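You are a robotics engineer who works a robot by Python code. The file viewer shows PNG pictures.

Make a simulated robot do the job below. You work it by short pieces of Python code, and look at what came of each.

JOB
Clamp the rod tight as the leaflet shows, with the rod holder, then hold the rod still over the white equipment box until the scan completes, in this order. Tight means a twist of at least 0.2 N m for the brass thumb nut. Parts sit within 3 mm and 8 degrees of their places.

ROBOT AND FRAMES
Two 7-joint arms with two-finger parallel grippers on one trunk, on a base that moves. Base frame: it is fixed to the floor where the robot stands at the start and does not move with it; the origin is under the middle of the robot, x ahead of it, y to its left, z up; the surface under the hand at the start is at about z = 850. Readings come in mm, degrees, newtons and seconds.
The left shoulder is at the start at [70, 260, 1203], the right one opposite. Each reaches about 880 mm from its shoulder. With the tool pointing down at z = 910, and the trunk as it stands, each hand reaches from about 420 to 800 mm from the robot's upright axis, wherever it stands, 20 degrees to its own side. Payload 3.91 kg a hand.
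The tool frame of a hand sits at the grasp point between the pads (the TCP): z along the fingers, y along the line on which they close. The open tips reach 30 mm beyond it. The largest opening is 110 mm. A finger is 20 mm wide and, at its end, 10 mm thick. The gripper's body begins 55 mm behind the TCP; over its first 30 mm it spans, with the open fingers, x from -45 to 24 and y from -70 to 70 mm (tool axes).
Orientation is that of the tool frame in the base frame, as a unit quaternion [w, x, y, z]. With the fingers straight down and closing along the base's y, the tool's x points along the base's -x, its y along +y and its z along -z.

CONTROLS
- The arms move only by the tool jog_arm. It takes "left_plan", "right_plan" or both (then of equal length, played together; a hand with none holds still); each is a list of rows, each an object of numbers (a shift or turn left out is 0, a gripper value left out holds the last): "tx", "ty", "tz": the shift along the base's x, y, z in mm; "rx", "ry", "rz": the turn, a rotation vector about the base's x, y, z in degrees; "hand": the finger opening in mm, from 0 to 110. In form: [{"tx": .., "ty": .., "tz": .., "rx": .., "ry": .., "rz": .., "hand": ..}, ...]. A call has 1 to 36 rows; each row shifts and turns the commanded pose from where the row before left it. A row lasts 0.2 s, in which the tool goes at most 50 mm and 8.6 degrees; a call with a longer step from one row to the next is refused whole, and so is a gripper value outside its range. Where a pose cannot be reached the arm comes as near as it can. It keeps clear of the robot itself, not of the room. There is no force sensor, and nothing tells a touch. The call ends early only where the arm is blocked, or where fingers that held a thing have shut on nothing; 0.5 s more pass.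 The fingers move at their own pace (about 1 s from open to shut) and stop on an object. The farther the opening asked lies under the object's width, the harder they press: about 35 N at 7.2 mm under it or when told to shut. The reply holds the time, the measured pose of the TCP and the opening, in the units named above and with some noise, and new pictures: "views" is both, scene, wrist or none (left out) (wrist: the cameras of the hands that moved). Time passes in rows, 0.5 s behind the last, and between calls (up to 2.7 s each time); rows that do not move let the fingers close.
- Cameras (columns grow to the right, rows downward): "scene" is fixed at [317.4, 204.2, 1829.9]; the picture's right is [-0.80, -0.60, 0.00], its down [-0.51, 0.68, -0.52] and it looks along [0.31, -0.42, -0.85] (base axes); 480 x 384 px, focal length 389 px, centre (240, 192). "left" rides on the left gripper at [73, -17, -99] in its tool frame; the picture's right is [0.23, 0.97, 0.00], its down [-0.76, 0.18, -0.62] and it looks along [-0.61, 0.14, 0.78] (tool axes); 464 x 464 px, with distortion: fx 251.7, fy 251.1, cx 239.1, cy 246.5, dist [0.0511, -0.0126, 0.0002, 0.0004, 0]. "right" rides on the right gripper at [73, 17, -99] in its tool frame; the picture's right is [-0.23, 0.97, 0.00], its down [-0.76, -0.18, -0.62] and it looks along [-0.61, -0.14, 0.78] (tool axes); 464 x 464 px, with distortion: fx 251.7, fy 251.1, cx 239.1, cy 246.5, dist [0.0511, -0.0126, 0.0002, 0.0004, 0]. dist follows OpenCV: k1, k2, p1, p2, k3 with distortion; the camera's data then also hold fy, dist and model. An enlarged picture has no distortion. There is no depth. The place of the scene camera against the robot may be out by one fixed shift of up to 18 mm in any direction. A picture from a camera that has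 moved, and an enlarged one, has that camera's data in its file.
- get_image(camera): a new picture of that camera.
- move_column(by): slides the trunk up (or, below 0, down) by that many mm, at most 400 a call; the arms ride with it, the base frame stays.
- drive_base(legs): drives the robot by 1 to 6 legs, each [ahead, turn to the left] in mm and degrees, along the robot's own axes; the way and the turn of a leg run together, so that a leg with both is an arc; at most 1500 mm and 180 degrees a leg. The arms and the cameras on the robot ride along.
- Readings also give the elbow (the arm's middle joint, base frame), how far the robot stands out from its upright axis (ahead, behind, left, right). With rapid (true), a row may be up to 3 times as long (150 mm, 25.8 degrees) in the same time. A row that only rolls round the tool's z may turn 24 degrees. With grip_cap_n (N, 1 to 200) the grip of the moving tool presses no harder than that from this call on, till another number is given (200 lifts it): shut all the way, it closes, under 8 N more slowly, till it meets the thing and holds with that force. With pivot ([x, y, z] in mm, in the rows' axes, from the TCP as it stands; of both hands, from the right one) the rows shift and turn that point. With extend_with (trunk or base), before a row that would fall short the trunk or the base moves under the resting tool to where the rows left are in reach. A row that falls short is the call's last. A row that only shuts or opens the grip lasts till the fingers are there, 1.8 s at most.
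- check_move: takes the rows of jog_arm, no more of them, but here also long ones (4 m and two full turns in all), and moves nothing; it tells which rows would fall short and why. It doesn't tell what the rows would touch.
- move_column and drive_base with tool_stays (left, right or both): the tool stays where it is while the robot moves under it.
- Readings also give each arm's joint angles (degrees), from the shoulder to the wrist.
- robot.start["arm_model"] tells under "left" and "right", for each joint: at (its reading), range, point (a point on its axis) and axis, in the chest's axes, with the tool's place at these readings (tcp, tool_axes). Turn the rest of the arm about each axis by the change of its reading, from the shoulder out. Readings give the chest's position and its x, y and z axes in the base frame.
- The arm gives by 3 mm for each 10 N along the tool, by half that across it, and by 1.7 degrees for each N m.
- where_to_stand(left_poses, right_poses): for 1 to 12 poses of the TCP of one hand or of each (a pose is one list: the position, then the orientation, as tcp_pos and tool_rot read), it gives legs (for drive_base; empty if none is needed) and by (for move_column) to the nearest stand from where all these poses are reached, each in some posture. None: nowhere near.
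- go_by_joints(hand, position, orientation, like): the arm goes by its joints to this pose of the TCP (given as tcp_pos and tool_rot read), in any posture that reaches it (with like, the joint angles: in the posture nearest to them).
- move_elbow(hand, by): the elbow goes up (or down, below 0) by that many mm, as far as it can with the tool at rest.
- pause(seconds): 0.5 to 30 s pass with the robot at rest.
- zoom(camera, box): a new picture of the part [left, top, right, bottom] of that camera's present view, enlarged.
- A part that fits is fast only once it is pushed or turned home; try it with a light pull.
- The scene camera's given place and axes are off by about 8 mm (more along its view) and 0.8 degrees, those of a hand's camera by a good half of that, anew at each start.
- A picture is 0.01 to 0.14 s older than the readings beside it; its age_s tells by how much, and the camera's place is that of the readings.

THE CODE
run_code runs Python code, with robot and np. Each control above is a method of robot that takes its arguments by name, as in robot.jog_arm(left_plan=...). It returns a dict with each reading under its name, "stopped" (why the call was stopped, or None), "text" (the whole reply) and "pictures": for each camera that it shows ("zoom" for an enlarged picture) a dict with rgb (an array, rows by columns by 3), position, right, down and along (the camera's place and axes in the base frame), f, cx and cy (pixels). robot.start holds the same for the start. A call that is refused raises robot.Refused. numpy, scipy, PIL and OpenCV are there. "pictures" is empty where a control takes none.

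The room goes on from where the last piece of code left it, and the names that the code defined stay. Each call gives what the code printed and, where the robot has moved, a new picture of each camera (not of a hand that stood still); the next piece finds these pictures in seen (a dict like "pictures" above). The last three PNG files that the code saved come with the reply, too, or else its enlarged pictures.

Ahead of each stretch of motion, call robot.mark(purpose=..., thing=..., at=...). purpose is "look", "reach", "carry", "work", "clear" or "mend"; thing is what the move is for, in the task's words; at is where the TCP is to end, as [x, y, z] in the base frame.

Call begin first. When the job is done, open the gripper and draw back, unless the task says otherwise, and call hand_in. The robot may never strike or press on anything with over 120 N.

Request:
begin()

```text
The code runs in /workdir/runs/start0.
time: 0.0
left_tcp_pos: [386.9, -25.6, 1112.3]
left_tool_rot: [0.0, 0.0, 1.0, -0.001]
left_gripper_width: 110.2
left_joint angles: [129.9, -2.1, -101.6, 110.0, -62.7, 32.8, -154.0]
left_elbow: [361.9, 217.0, 1441.6]
right_tcp_pos: [401.9, -430.0, 1135.8]
right_tool_rot: [0.001, 0.0, 1.0, 0.0]
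right_gripper_width: 110.0
right_joint angles: [-17.4, 133.3, 23.0, 120.2, -66.2, 34.3, 143.3]
right_elbow: [174.3, -526.3, 1451.8]
trunk travel left (down, up): [-713.0, 227.0]
robot x, y, heading: [0.7, 0.3, -0.2]
stands out: [456.0, 284.0, 323.0, 611.0]
chest position: [-0.5, -0.0, 1203.2]
chest axes: [[1.0, 0.0, -0.0001], [0.0, 1.0, 0.0002], [0.0001, -0.0002, 1.0]]
at 0 s; pictures: scene, right, left
```

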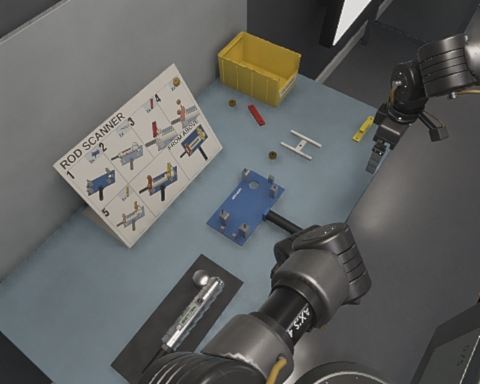

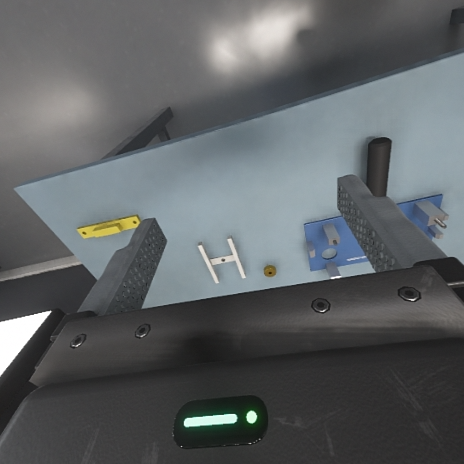

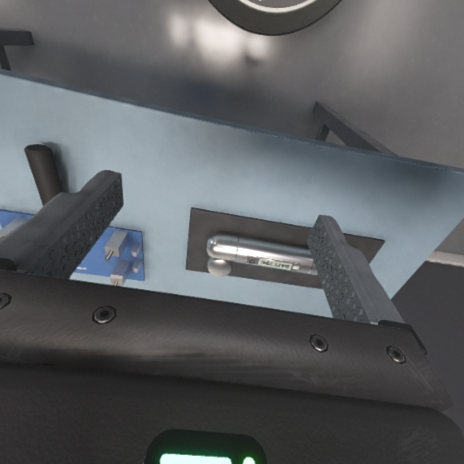

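```python
from PIL import Image
def sv(p,name,scale=1):
    im=Image.fromarray(np.asarray(p['rgb']).astype('uint8'))
    if scale!=1: im=im.resize((int(im.width*scale),int(im.height*scale)),Image.LANCZOS)
    im.save(name)
def Z(cam,box,name=None,scale=1):
    r=robot.zoom(camera=cam,box=box)
    p=r['pictures']['zoom']
    if name: sv(p,name,scale)
    return p
p=Z('scene',[45,55,235,255],'a.png',2)
print(p['rgb'].shape,{k:v for k,v in p.items() if k!='rgb'})
print(robot.start.keys())
print(robot.start['arm_model'])
p=Z('scene',[195,85,385,255],'b.png',2)
p=Z('scene',[100,240,260,384],'c.png',2)
```

```text
(384, 480, 3) {'position': array([ 317.4,  204.2, 1829.9]), 'right': array([-0.8003, -0.5997,  0.    ]), 'down': array([-0.5115,  0.6826, -0.522 ]), 'along': array([ 0.313 , -0.4177, -0.8529]), 'f': 747.3, 'cx': 432.0, 'cy': 263.0, 'age_s': 0.135}
dict_keys(['stopped', 'text', 'time', 'left_tcp_pos', 'left_tool_rot', 'left_gripper_width', 'left_joint angles', 'left_elbow', 'right_tcp_pos', 'right_tool_rot', 'right_gripper_width', 'right_joint angles', 'right_elbow', 'trunk travel left (down, up)', 'robot x, y, heading', 'stands out', 'chest position', 'chest axes', 'pictures', 'arm_model'])
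{'left': {'at': [129.88, -2.07, -101.61, 109.97, -62.71, 32.8, -154.01], 'range': [[-66.0, 170.0], [-23.0, 147.0], [-147.0, 147.0], [2.0, 144.0], [-84.0, 84.0], [-115.0, 115.0], [-172.0, 172.0]], 'point': [[69.8, 188.0, 0.0], [69.8, 260.4, 0.0], [156.9, 256.3, 72.8], [363.1, 216.4, 237.1], [348.0, -5.6, 164.5], [385.8, -24.1, 99.3], [385.8, -24.1, 44.3]], 'axis': [[0.0, -1.0, 0.0002], [-0.6413, 0.0002, 0.7673], [-0.7668, 0.036, -0.6409], [0.6338, 0.201, -0.7469], [-0.7555, 0.3681, -0.542], [0.4381, 0.8989, -0.0001], [-0.0002, 0.0002, 1.0]], 'slides': [False, False, False, False, False, False, False], 'tcp': [385.8, -24.1, -90.7], 'tool_axes': [[-1.0, -0.0001, -0.0002], [-0.0001, 1.0, -0.0002], [0.0002, -0.0002, -1.0]]}, 'right': {'at': [-17.4, 133.32, 23.0, 120.2, -66.23, 34.32, 143.29], 'range': [[-66.0, 170.0], [-23.0, 147.0], [-147.0, 147.0], [2.0, 144.0], [-84.0, 84.0], [-115.0, 115.0], [-172.0, 172.0]], 'point': [[69.8, -187.5, 0.1], [69.8, -259.9, 0.1], [93.1, -342.5, 74.5], [177.3, -526.8, 247.8], [367.1, -403.4, 188.1], [402.1, -429.6, 124.1], [402.2, -429.6, 69.1]], 'axis': [[0.0, -1.0, 0.0002], [-0.9543, 0.0001, 0.2988], [0.205, -0.7274, 0.6549], [-0.1728, 0.6317, 0.7557], [0.6619, -0.4938, 0.564], [0.598, 0.8015, 0.0], [0.0003, -0.0002, -1.0]], 'slides': [False, False, False, False, False, False, False], 'tcp': [402.2, -429.6, -65.9], 'tool_axes': [[-1.0, 0.0003, -0.0003], [0.0003, 1.0, -0.0002], [0.0003, -0.0002, -1.0]]}}
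at 0 s; pictures: a.png, b.png, c.png
```

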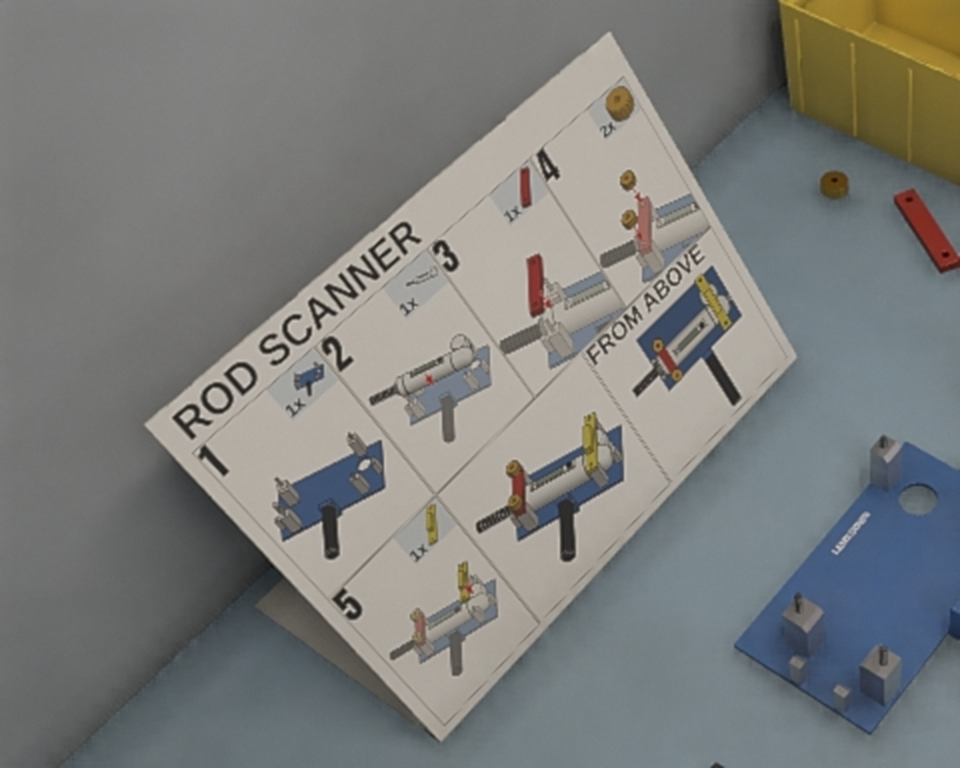

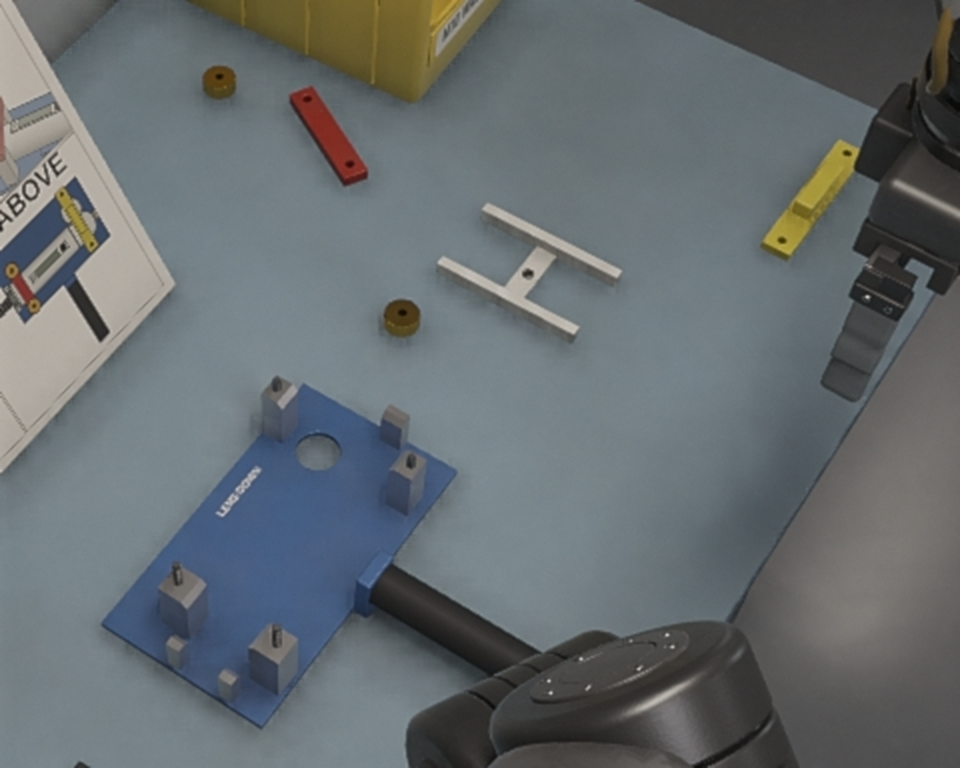

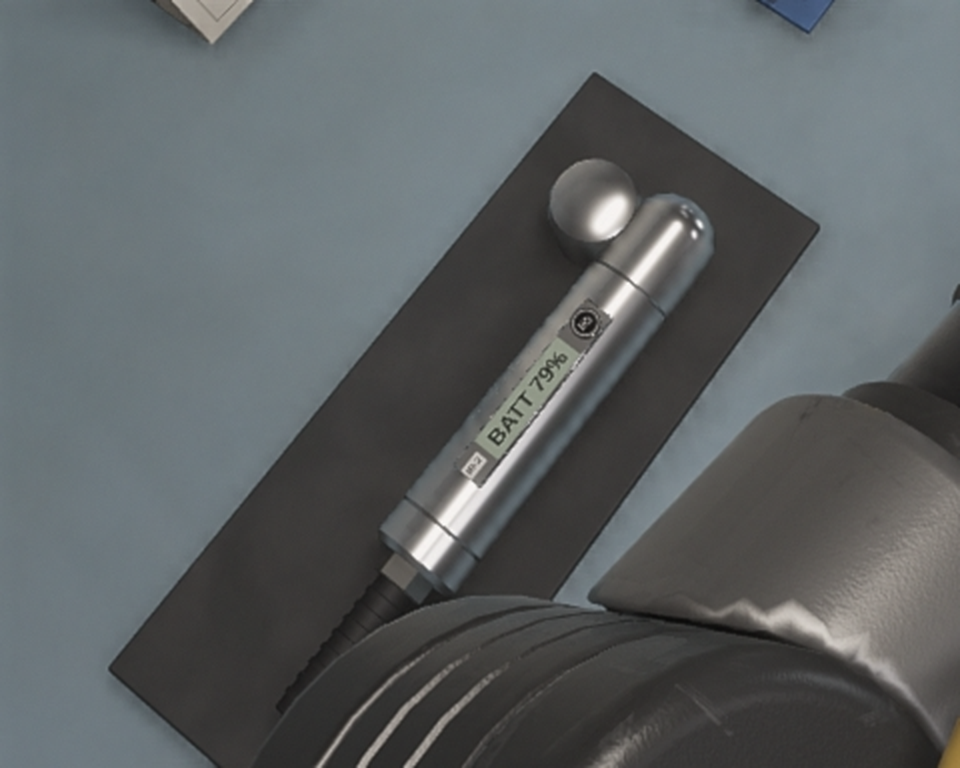

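```python
import cv2
# mosaic of scene at 6x
def mosaic(cam,x0,y0,x1,y1,n=1):
    W,H=(80,64) if cam=='scene' else (77,77)
    xs=list(range(x0,x1,W)); ys=list(range(y0,y1,H))
    out=None
    for j,y in enumerate(ys):
        for i,x in enumerate(xs):
            acc=[np.asarray(Z(cam,[x,y,x+W,y+H])['rgb']).astype(float) for k in range(n)]
            a=np.mean(acc,0)
            h,w=a.shape[:2]
            if out is None: out=np.zeros((h*len(ys),w*len(xs),3))
            out[j*h:(j+1)*h,i*w:(i+1)*w]=a
    return out.clip(0,255).astype('uint8')
M=mosaic('scene',45,58,230,250,2)
print(M.shape)
# leaflet corners in a.png(960x768): scale
s=747.3/389*2
def a2s(u,v): return ((u/2-432)/747.3*389+240,(v/2-263)/747.3*389+192)
src=np.float32([[(a2s(*q)[0]-45)*6,(a2s(*q)[1]-58)*6] for q in [(145,425),(610,32),(797,358),(442,741)]])
dst=np.float32([[0,0],[1600,0],[1600,1130],[0,1130]])
Hh=cv2.getPerspectiveTransform(src,dst)
LF=cv2.warpPerspective(M,Hh,(1600,1130),flags=cv2.INTER_CUBIC)
LF2=np.clip(LF.astype(float)*1.5,0,255).astype('uint8')
Image.fromarray(LF2).save('a.png')
```

```text
(1152, 1440, 3)
at 0 s; pictures: a.png
```

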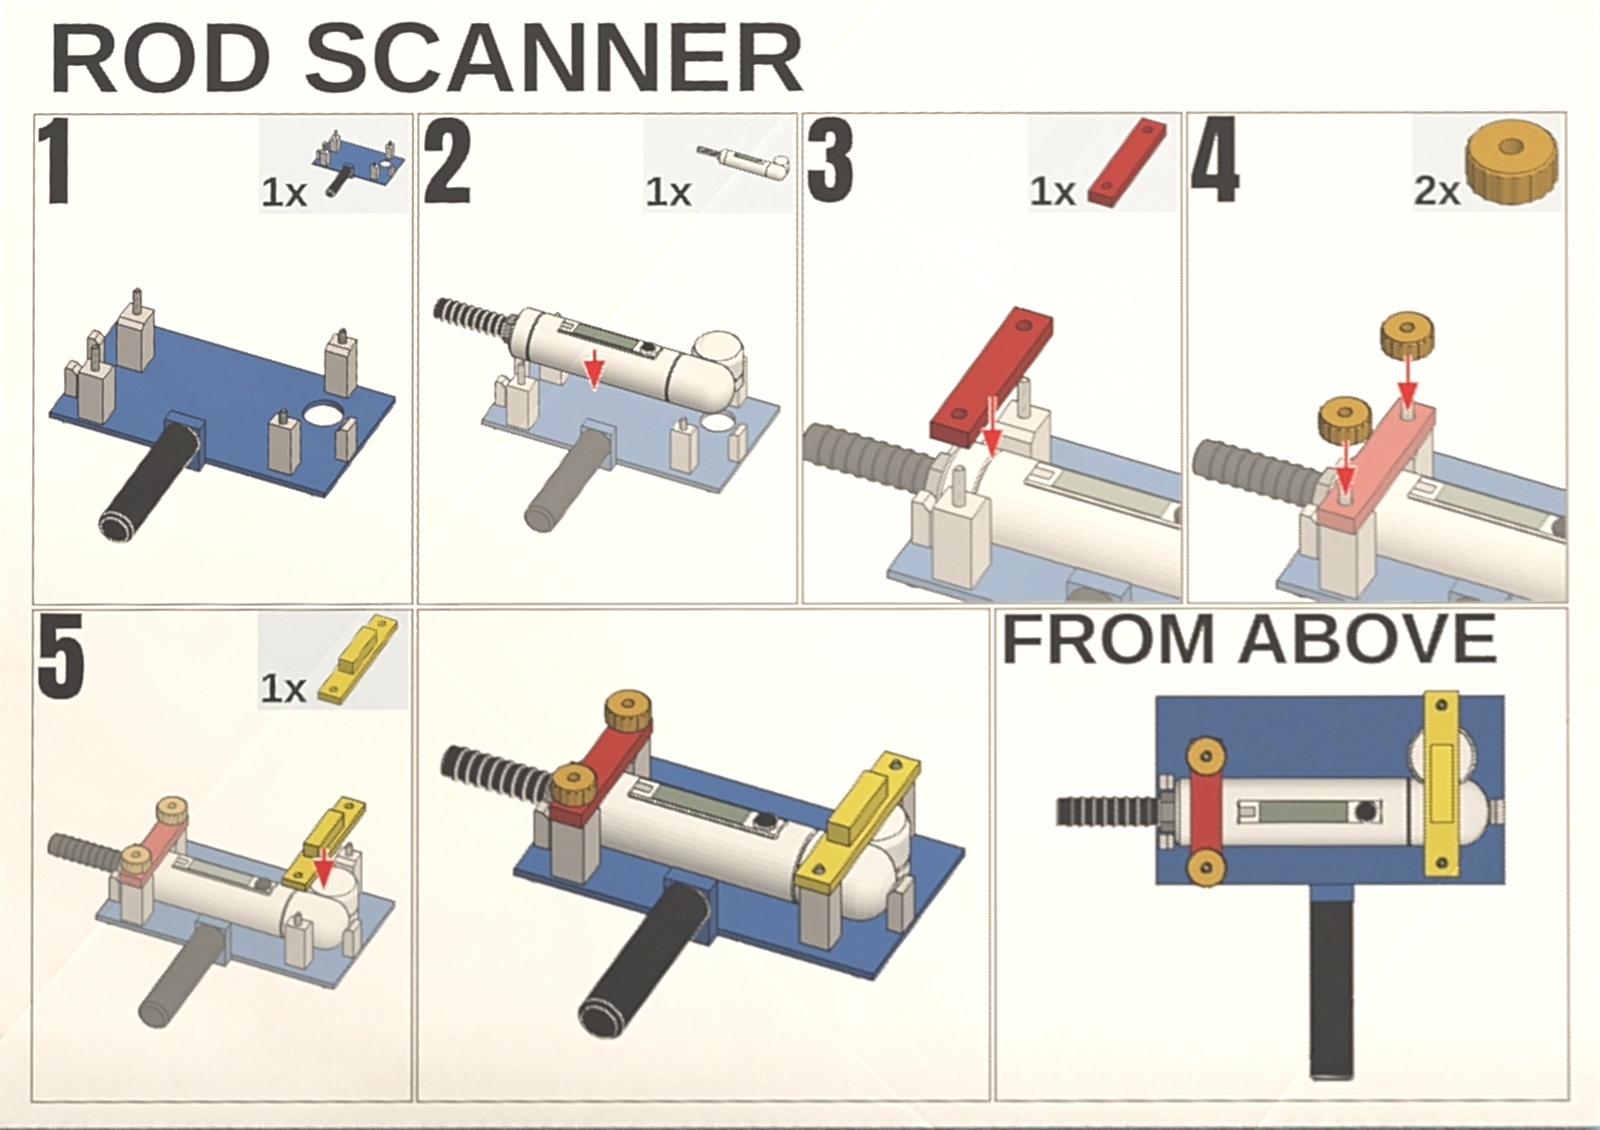

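```python
p=Z('scene',[280,0,480,160],'a.png',2)
p=Z('right',[0,130,232,400],'b.png',2)
r=robot.get_image(camera='scene'); sv(r['pictures']['scene'],'c.png',3)
```

```text
at 0 s; pictures: a.png, b.png, c.png
```

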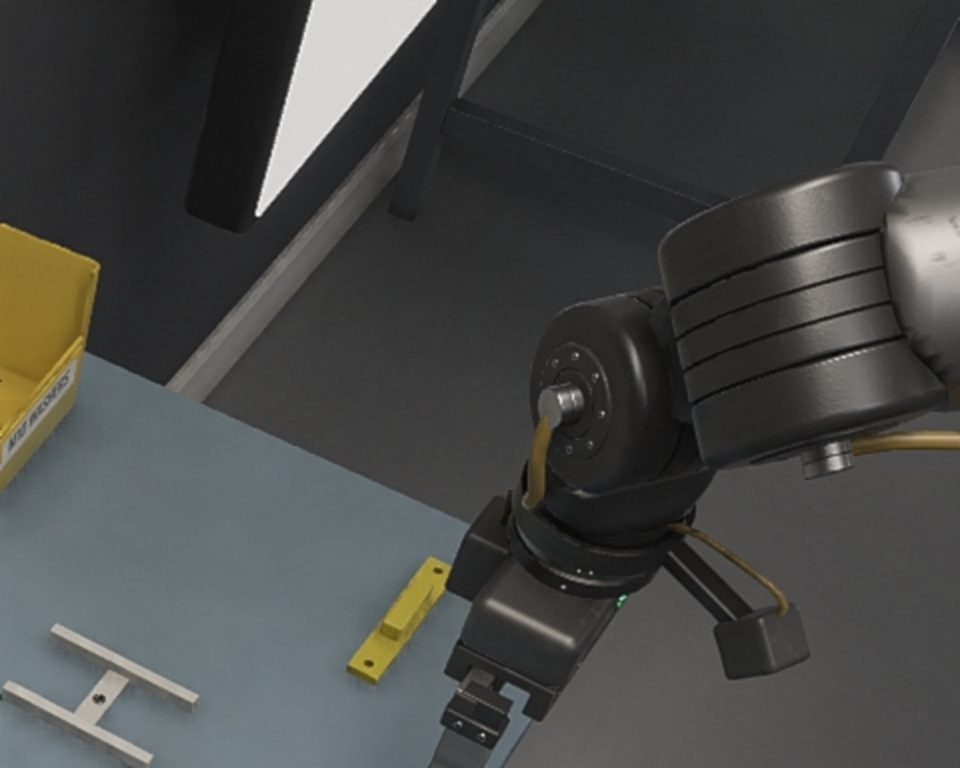

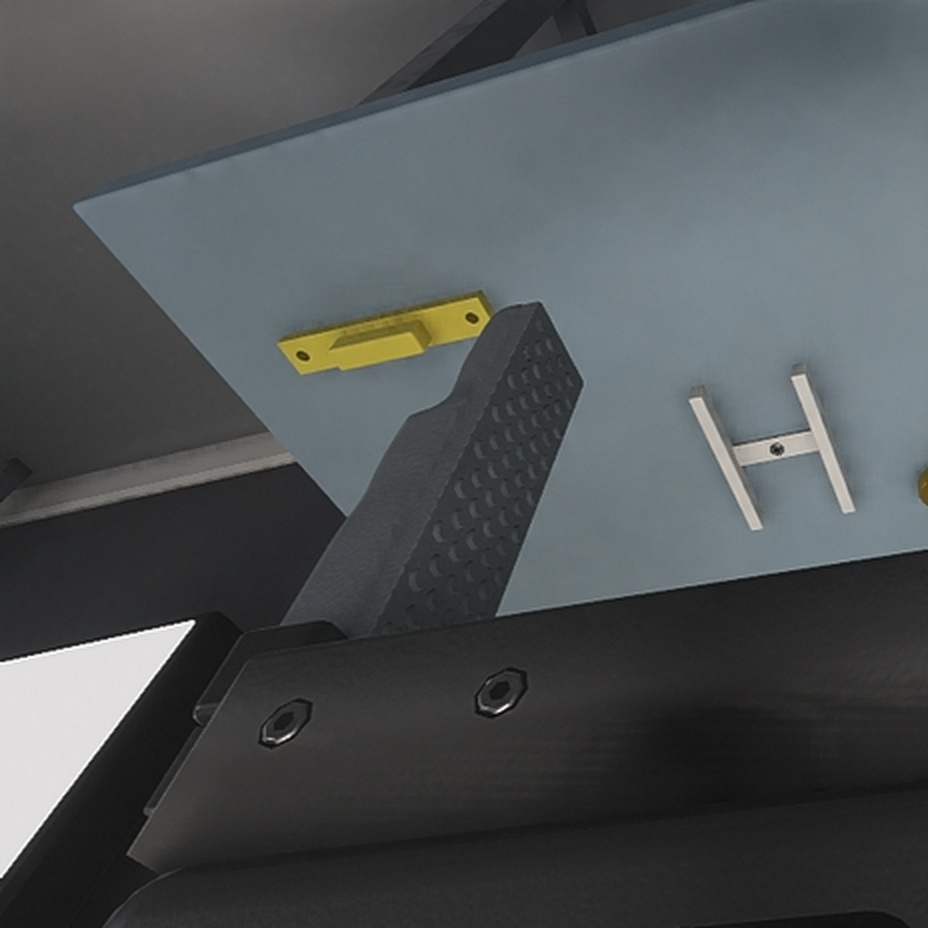

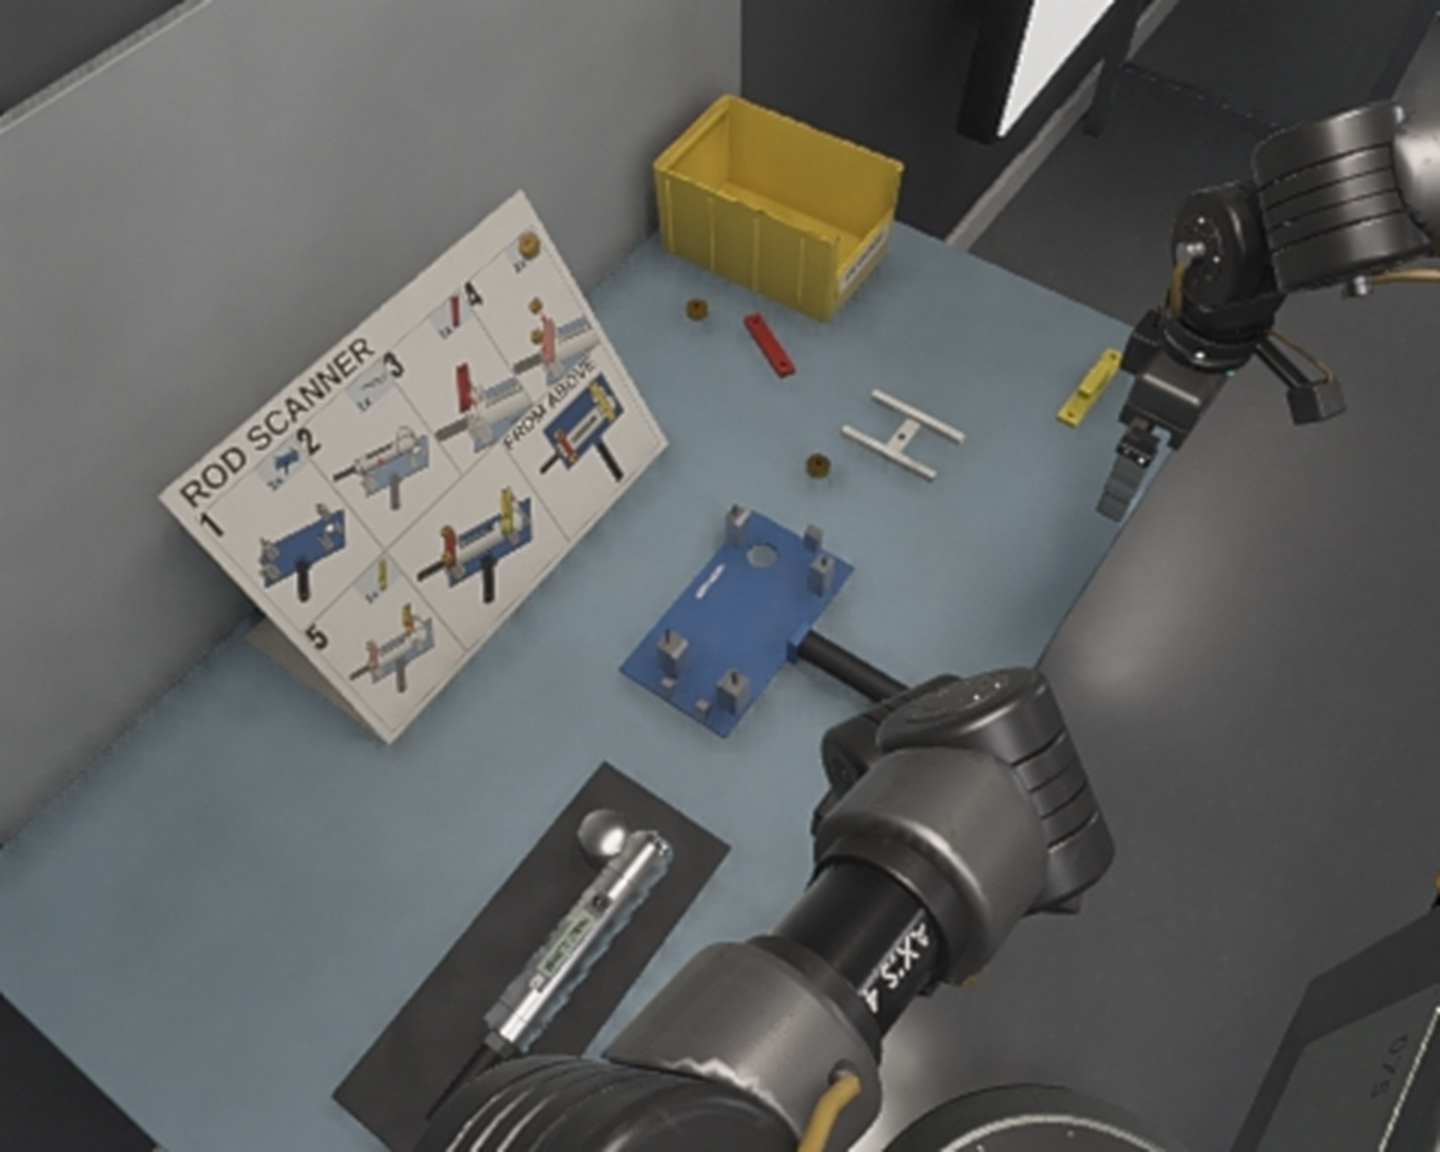

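```python
from scipy.spatial.transform import Rotation as Rot
from scipy.optimize import least_squares
np.set_printoptions(precision=2,suppress=True,linewidth=160)
def ray(p,u,v):
    if 'dist' in p and p['dist'] is not None:
        K=np.array([[p['f'],0,p['cx']],[0,p['fy'],p['cy']],[0,0,1]])
        x,y=cv2.undistortPoints(np.array([[[u,v]]],float),K,np.array(p['dist'],float))[0,0]
    else:
        x,y=(u-p['cx'])/p['f'],(v-p['cy'])/p.get('fy',p['f'])
    d=np.array(p['along'])+x*np.array(p['right'])+y*np.array(p['down'])
    return np.array(p['position'],float),d/np.linalg.norm(d)
def onz(p,u,v,z):
    o,d=ray(p,u,v); return o+d*(z-o[2])/d[2]
S0=robot.start['pictures']
for k in S0: print(k,{a:b for a,b in S0[k].items() if a!='rgb'})
ps=S0['scene']
for n,(u,v,z) in dict(nut1=(818,462,860),nut2=(697,306,860),red1=(755,320,858),red2=(785,368,858),yel1=(1112,355,855),yel2=(1071,415,855),
   pl1=(620,669,856),pl2=(722,738,856),pl3=(853,567,856),pl4=(752,510,856),rodtip=(660,838,870),rodtail=(505,1035,870),lens=(603,832,890),
   tabc=(1140,330,850),tab2=(1035,665,850),tab3=(0,995,850),tab4=(160,1150,850),tab5=(0,850,850),leafL=(390,743,850),leafR=(668,443,850),bin=(828,320,850),bin2=(665,248,850),leg=(1095,135,0)).items():
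    print(n,onz(ps,u/3,v/3,z))
p=Z('left',[170,190,390,300],'a.png',2); print({a:b for a,b in p.items() if a!='rgb'})
p=Z('left',[0,135,160,295],'b.png',2)
p=Z('right',[295,130,464,299],'c.png',2)
```

```text
scene {'position': array([ 317.4,  204.2, 1829.9]), 'right': array([-0.8, -0.6,  0. ]), 'down': array([-0.51,  0.68, -0.52]), 'along': array([ 0.31, -0.42, -0.85]), 'f': 389.2, 'cx': 240.0, 'cy': 192.0, 'age_s': 0.135}
right {'position': array([ 329.6, -412.3, 1235.2]), 'right': array([0.23, 0.97, 0.  ]), 'down': array([ 0.76, -0.18,  0.62]), 'along': array([ 0.61, -0.14, -0.78]), 'f': 251.7, 'cx': 239.1, 'cy': 246.5, 'fy': 251.1, 'dist': array([ 0.05, -0.01,  0.  ,  0.  ,  0.  ]), 'model': 'radial', 'age_s': 0.131}
left {'position': array([ 314.2,  -41.3, 1211.7]), 'right': array([-0.23,  0.97,  0.  ]), 'down': array([0.76, 0.18, 0.62]), 'along': array([ 0.61,  0.14, -0.78]), 'f': 251.7, 'cx': 239.1, 'cy': 246.5, 'fy': 251.1, 'dist': array([ 0.05, -0.01,  0.  ,  0.  ,  0.  ]), 'model': 'radial', 'age_s': 0.112}
nut1 [ 675.12 -442.47  860.  ]
nut2 [ 909.58 -542.55  860.  ]
red1 [ 845.38 -566.19  858.  ]
red2 [ 777.28 -528.25  858.  ]
yel1 [ 499.85 -763.13  855.  ]
yel2 [ 495.85 -659.82  855.  ]
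pl1 [ 688.46 -135.47  856.  ]
pl2 [ 570.69 -136.83  856.  ]
pl3 [ 576.43 -359.43  856.  ]
pl4 [ 695.87 -354.93  856.  ]
rodtip [554.25 -27.07 870.  ]
rodtail [552.62 168.88 870.  ]
lens [590.47   2.16 890.  ]
tabc [ 492.68 -820.96  850.  ]
tab2 [ 381.18 -374.79  850.  ]
tab3 [904.22 389.83 850.  ]
tab4 [710.75 385.69 850.  ]
tab5 [1007.04  317.01  850.  ]
leafL [809.73  45.13 850.  ]
leafR [ 819.93 -374.7   850.  ]
bin [ 783.33 -622.28  850.  ]
bin2 [1003.34 -602.19  850.  ]
leg [ 1012.7  -2218.37     0.  ]
{'position': array([ 314.2,  -41.3, 1211.7]), 'right': array([-0.23,  0.97,  0.  ]), 'down': array([0.76, 0.18, 0.62]), 'along': array([ 0.61,  0.14, -0.78]), 'f': 537.6, 'cx': 146.9, 'cy': 235.1, 'age_s': 0.112}
at 0 s; pictures: a.png, b.png, c.png
```

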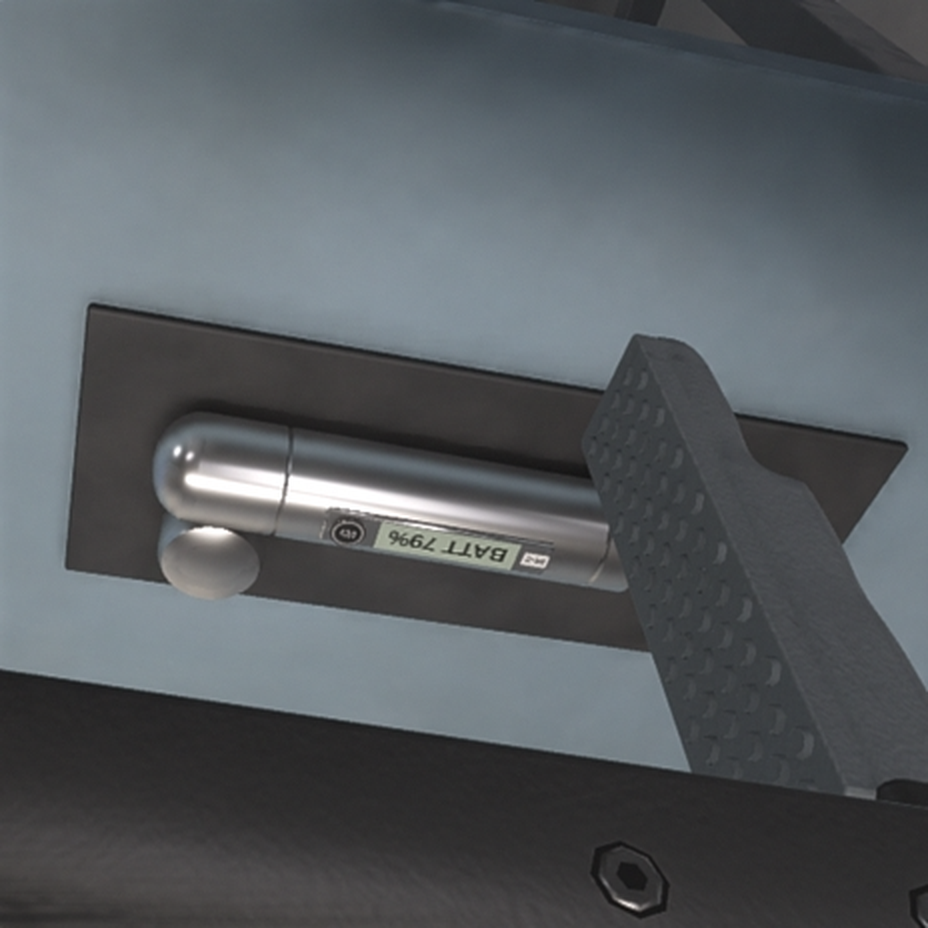

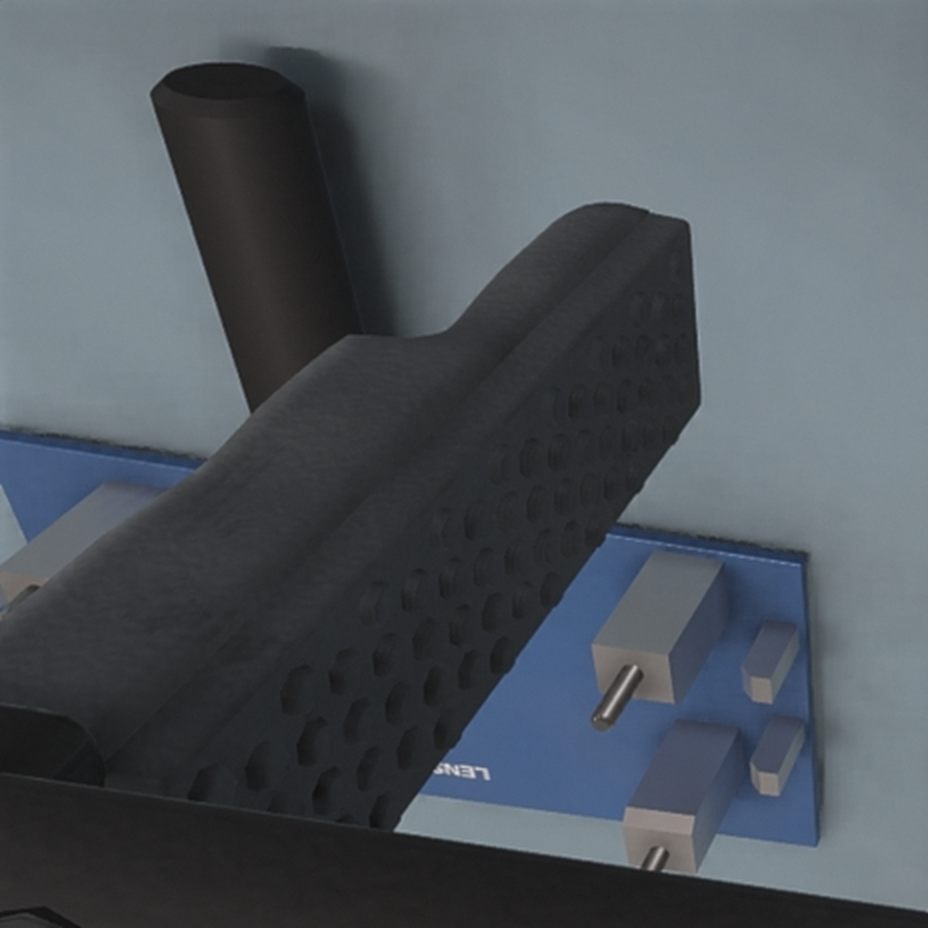

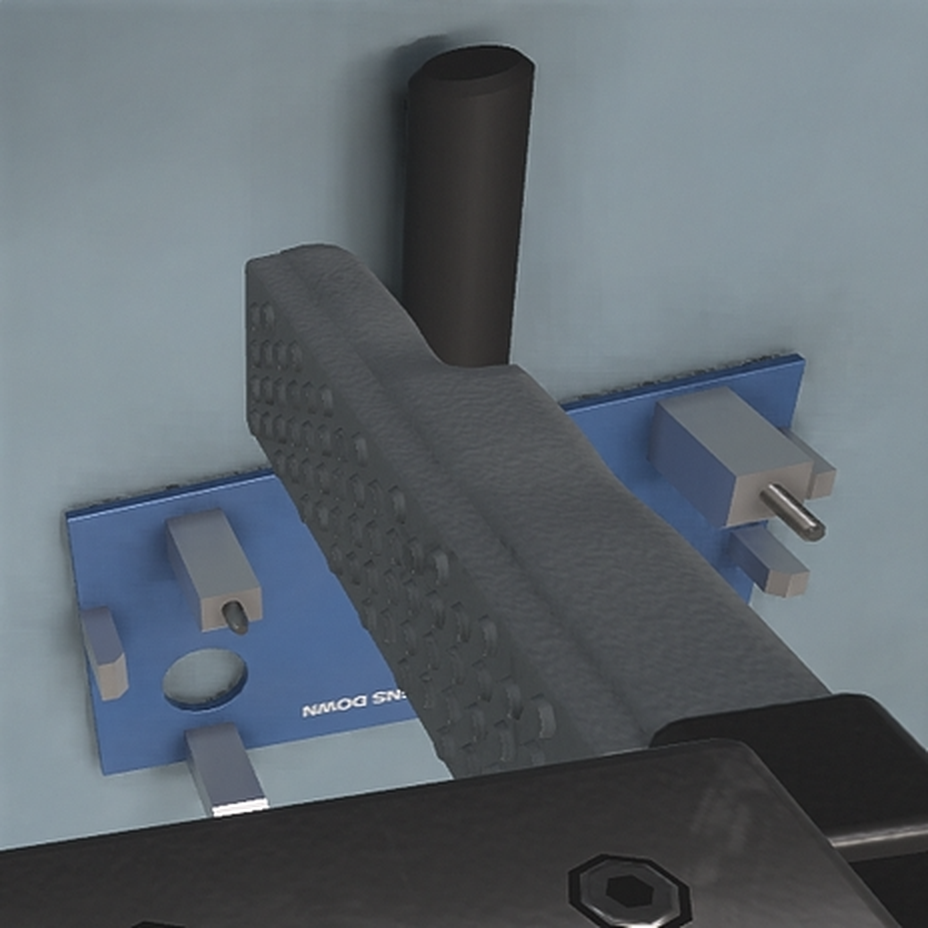

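```python
P={}
last=dict(robot.start)
def ZZ(name,cam,box,fn=None,scale=2,n=2,gain=1.0):
    rs=[robot.zoom(camera=cam,box=[float(b) for b in box]) for i in range(n)]
    ps=[r['pictures']['zoom'] for r in rs]
    p=dict(ps[0]); p['rgb']=np.mean([np.asarray(q['rgb'],float) for q in ps],0)
    for k in ['position','right','down','along']: p[k]=np.mean([q[k] for q in ps],0)
    p['cam']=cam; p['scale']=scale
    P[name]=p
    if fn:
        im=Image.fromarray(np.clip(p['rgb']*gain,0,255).astype('uint8'))
        im.resize((im.width*scale,im.height*scale),Image.LANCZOS).save(fn)
    return rs[0]
r=ZZ('s1','scene',[200,190,280,254],'a.png',gain=1.5)
print(r['text']); print(r.keys())
ZZ('s2','scene',[220,145,300,209],'b.png',gain=1.5)
ZZ('s3','scene',[170,250,250,314],'c.png',gain=1.5)
for k in P: print({a:(b.tolist() if hasattr(b,'tolist') else b) for a,b in P[k].items() if a!='rgb'})
```

```text
6.00 times; it has an f, cx and cy of its own
dict_keys(['stopped', 'text', '6.00 times; it has an f, cx and cy of its own', 'pictures'])
{'position': [317.4, 204.2, 1829.9], 'right': [-0.8003, -0.5997, 0.0], 'down': [-0.5115, 0.6826, -0.522], 'along': [0.313, -0.4177, -0.8529], 'f': 2335.4, 'cx': 240.0, 'cy': 12.0, 'age_s': 0.135, 'cam': 'scene', 'scale': 2}
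{'position': [317.4, 204.2, 1829.9], 'right': [-0.8003, -0.5997, 0.0], 'down': [-0.5115, 0.6826, -0.522], 'along': [0.313, -0.4177, -0.8529], 'f': 2335.4, 'cx': 120.0, 'cy': 282.0, 'age_s': 0.135, 'cam': 'scene', 'scale': 2}
{'position': [317.4, 204.2, 1829.9], 'right': [-0.8003, -0.5997, 0.0], 'down': [-0.5115, 0.6826, -0.522], 'along': [0.313, -0.4177, -0.8529], 'f': 2335.4, 'cx': 420.0, 'cy': -348.0, 'age_s': 0.135, 'cam': 'scene', 'scale': 2}
at 0 s; pictures: a.png, b.png, c.png
```

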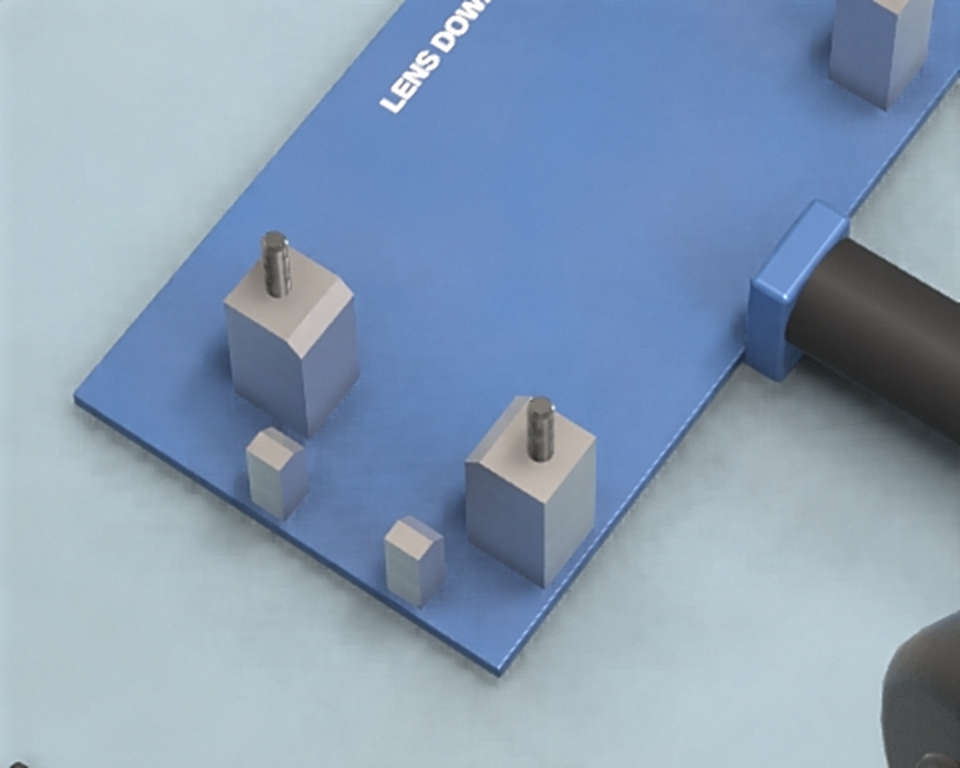

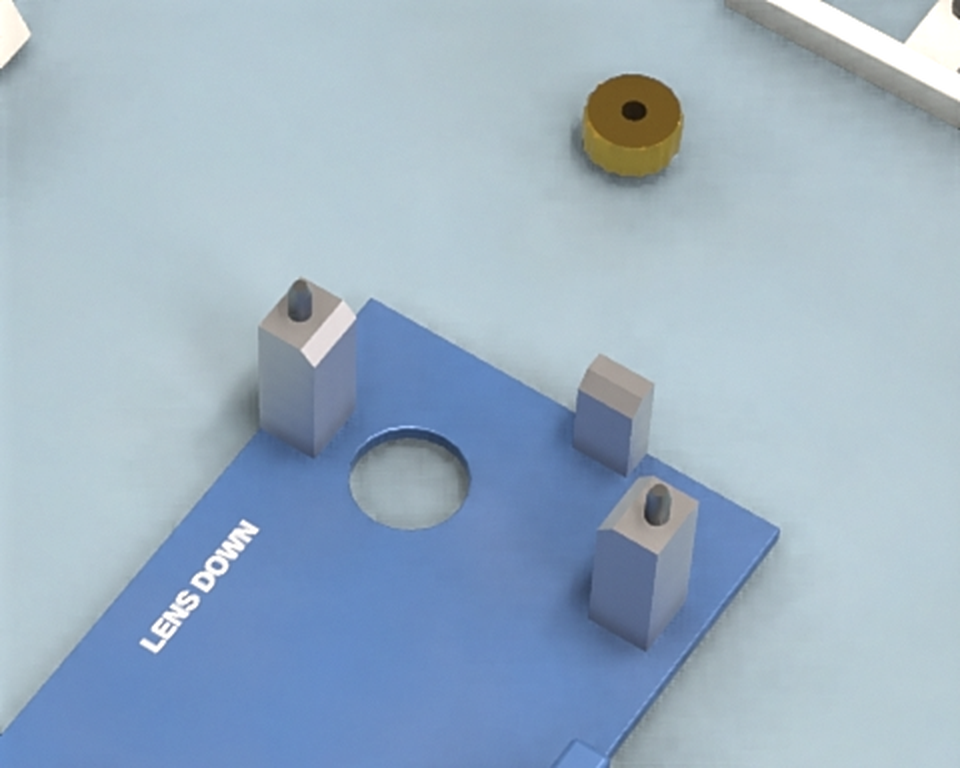

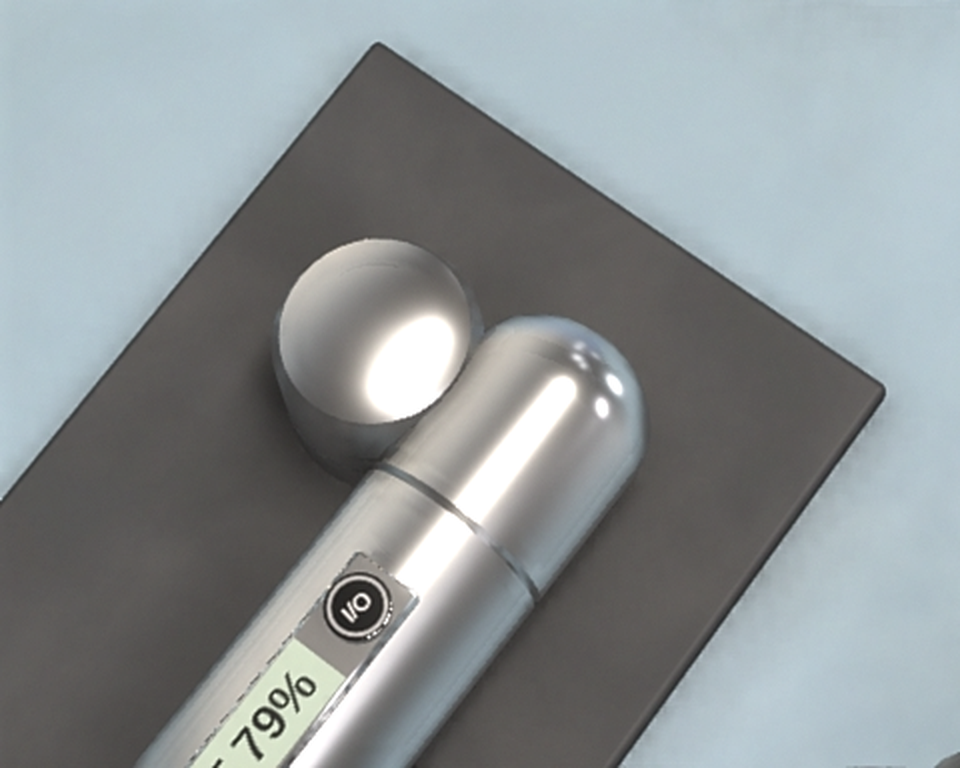

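```python
ZZ('l1','left',[80,215,157,292],'a.png',gain=1.5)
ZZ('r1','right',[255,205,345,295],'b.png',gain=1.5)
ZZ('r2','right',[387,180,464,257],'c.png',gain=1.5)
for k in ['l1','r1','r2']: print({a:(b.tolist() if hasattr(b,'tolist') else b) for a,b in P[k].items() if a!='rgb'})
```

```text
{'position': [314.2, -41.3, 1211.7], 'right': [-0.2263, 0.974, 0.0007], 'down': [0.7616, 0.1765, 0.6235], 'along': [0.6072, 0.1417, -0.7818], 'f': 1522.0, 'cx': 951.5, 'cy': 189.9, 'age_s': 0.112, 'cam': 'left', 'scale': 2}
{'position': [329.6, -412.3, 1235.2], 'right': [0.2282, 0.9736, 0.0005], 'down': [0.7613, -0.1787, 0.6233], 'along': [0.607, -0.1419, -0.7819], 'f': 1296.0, 'cx': -79.3, 'cy': 213.9, 'age_s': 0.131, 'cam': 'right', 'scale': 2}
{'position': [329.6, -412.3, 1235.2], 'right': [0.2282, 0.9736, 0.0005], 'down': [0.7613, -0.1787, 0.6233], 'along': [0.607, -0.1419, -0.7819], 'f': 1542.1, 'cx': -880.2, 'cy': 400.7, 'age_s': 0.131, 'cam': 'right', 'scale': 2}
at 0 s; pictures: a.png, b.png, c.png
```

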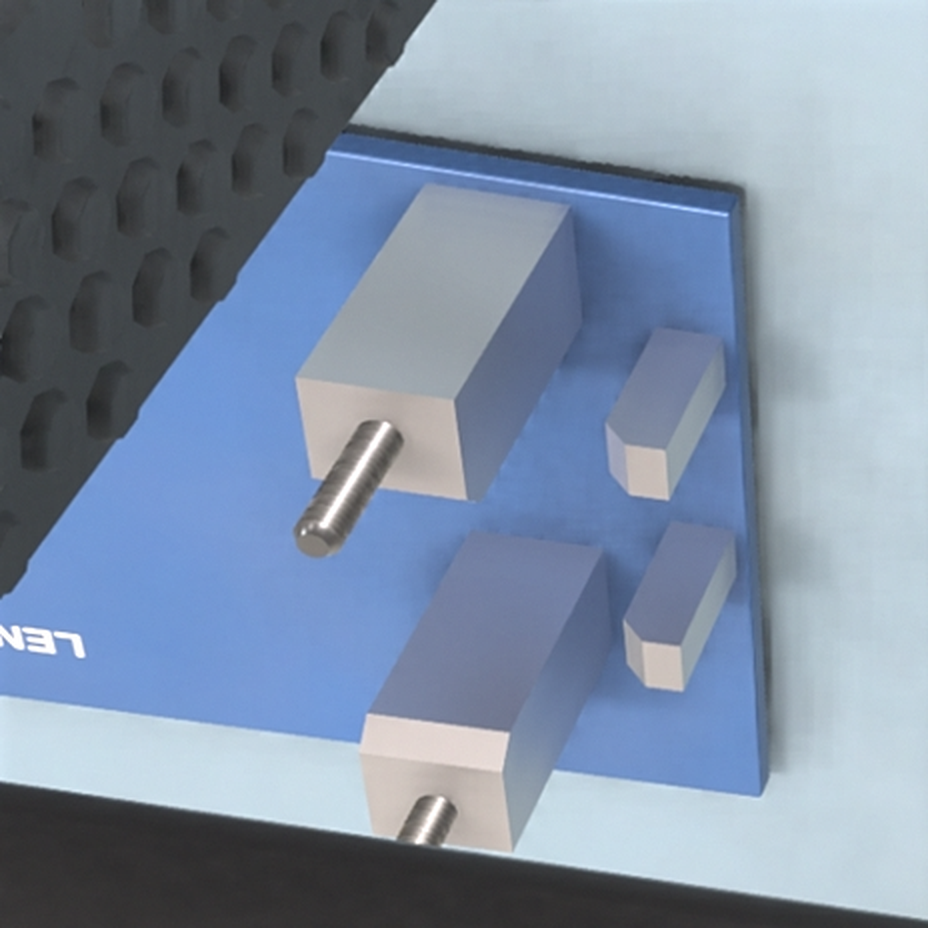

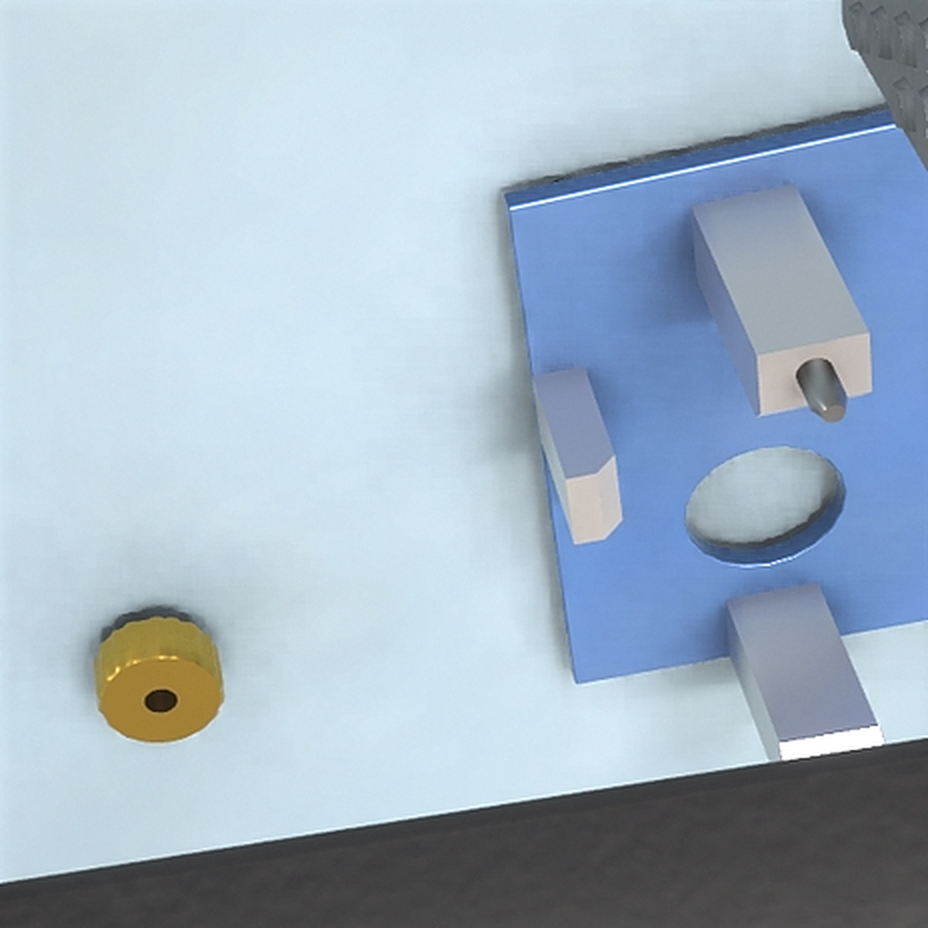

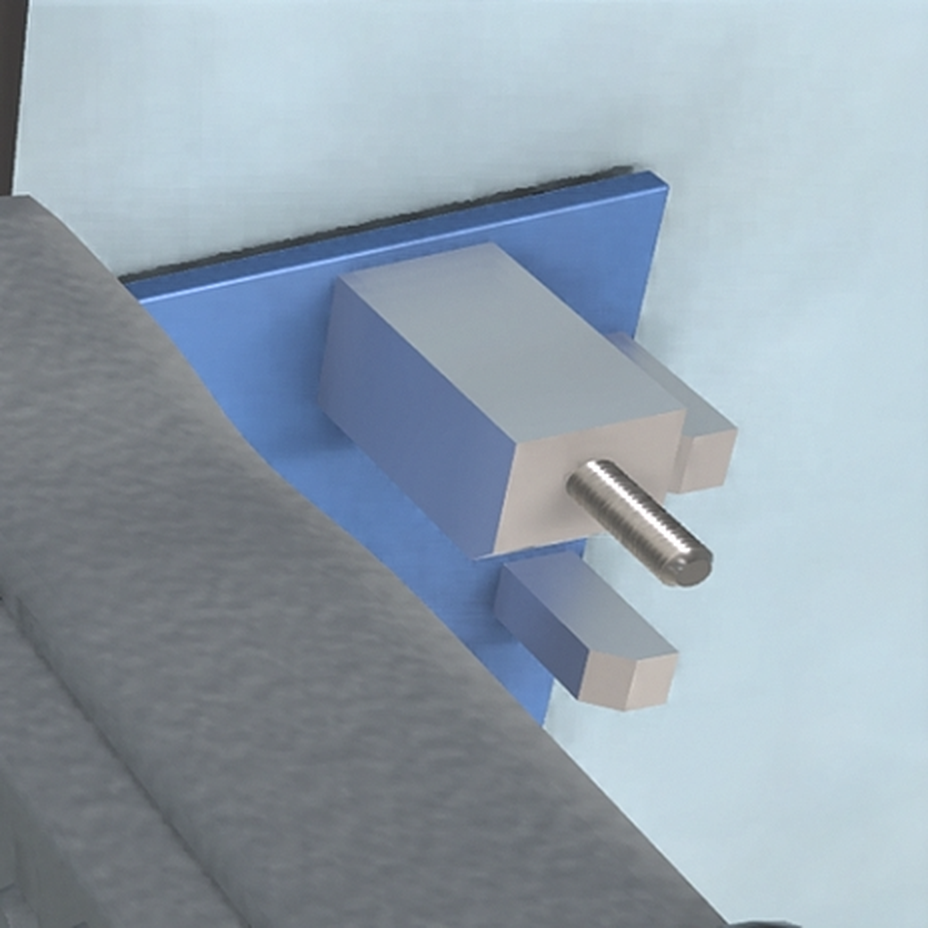

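```python
ZZ('l2','left',[175,180,295,300],'a.png',gain=1.3)
ZZ('r3','right',[70,150,260,340],'b.png',gain=1.3,scale=3)
ZZ('s4','scene',[275,100,380,184],'c.png',gain=1.3)
```

```text
at 0 s; pictures: a.png, b.png, c.png
```

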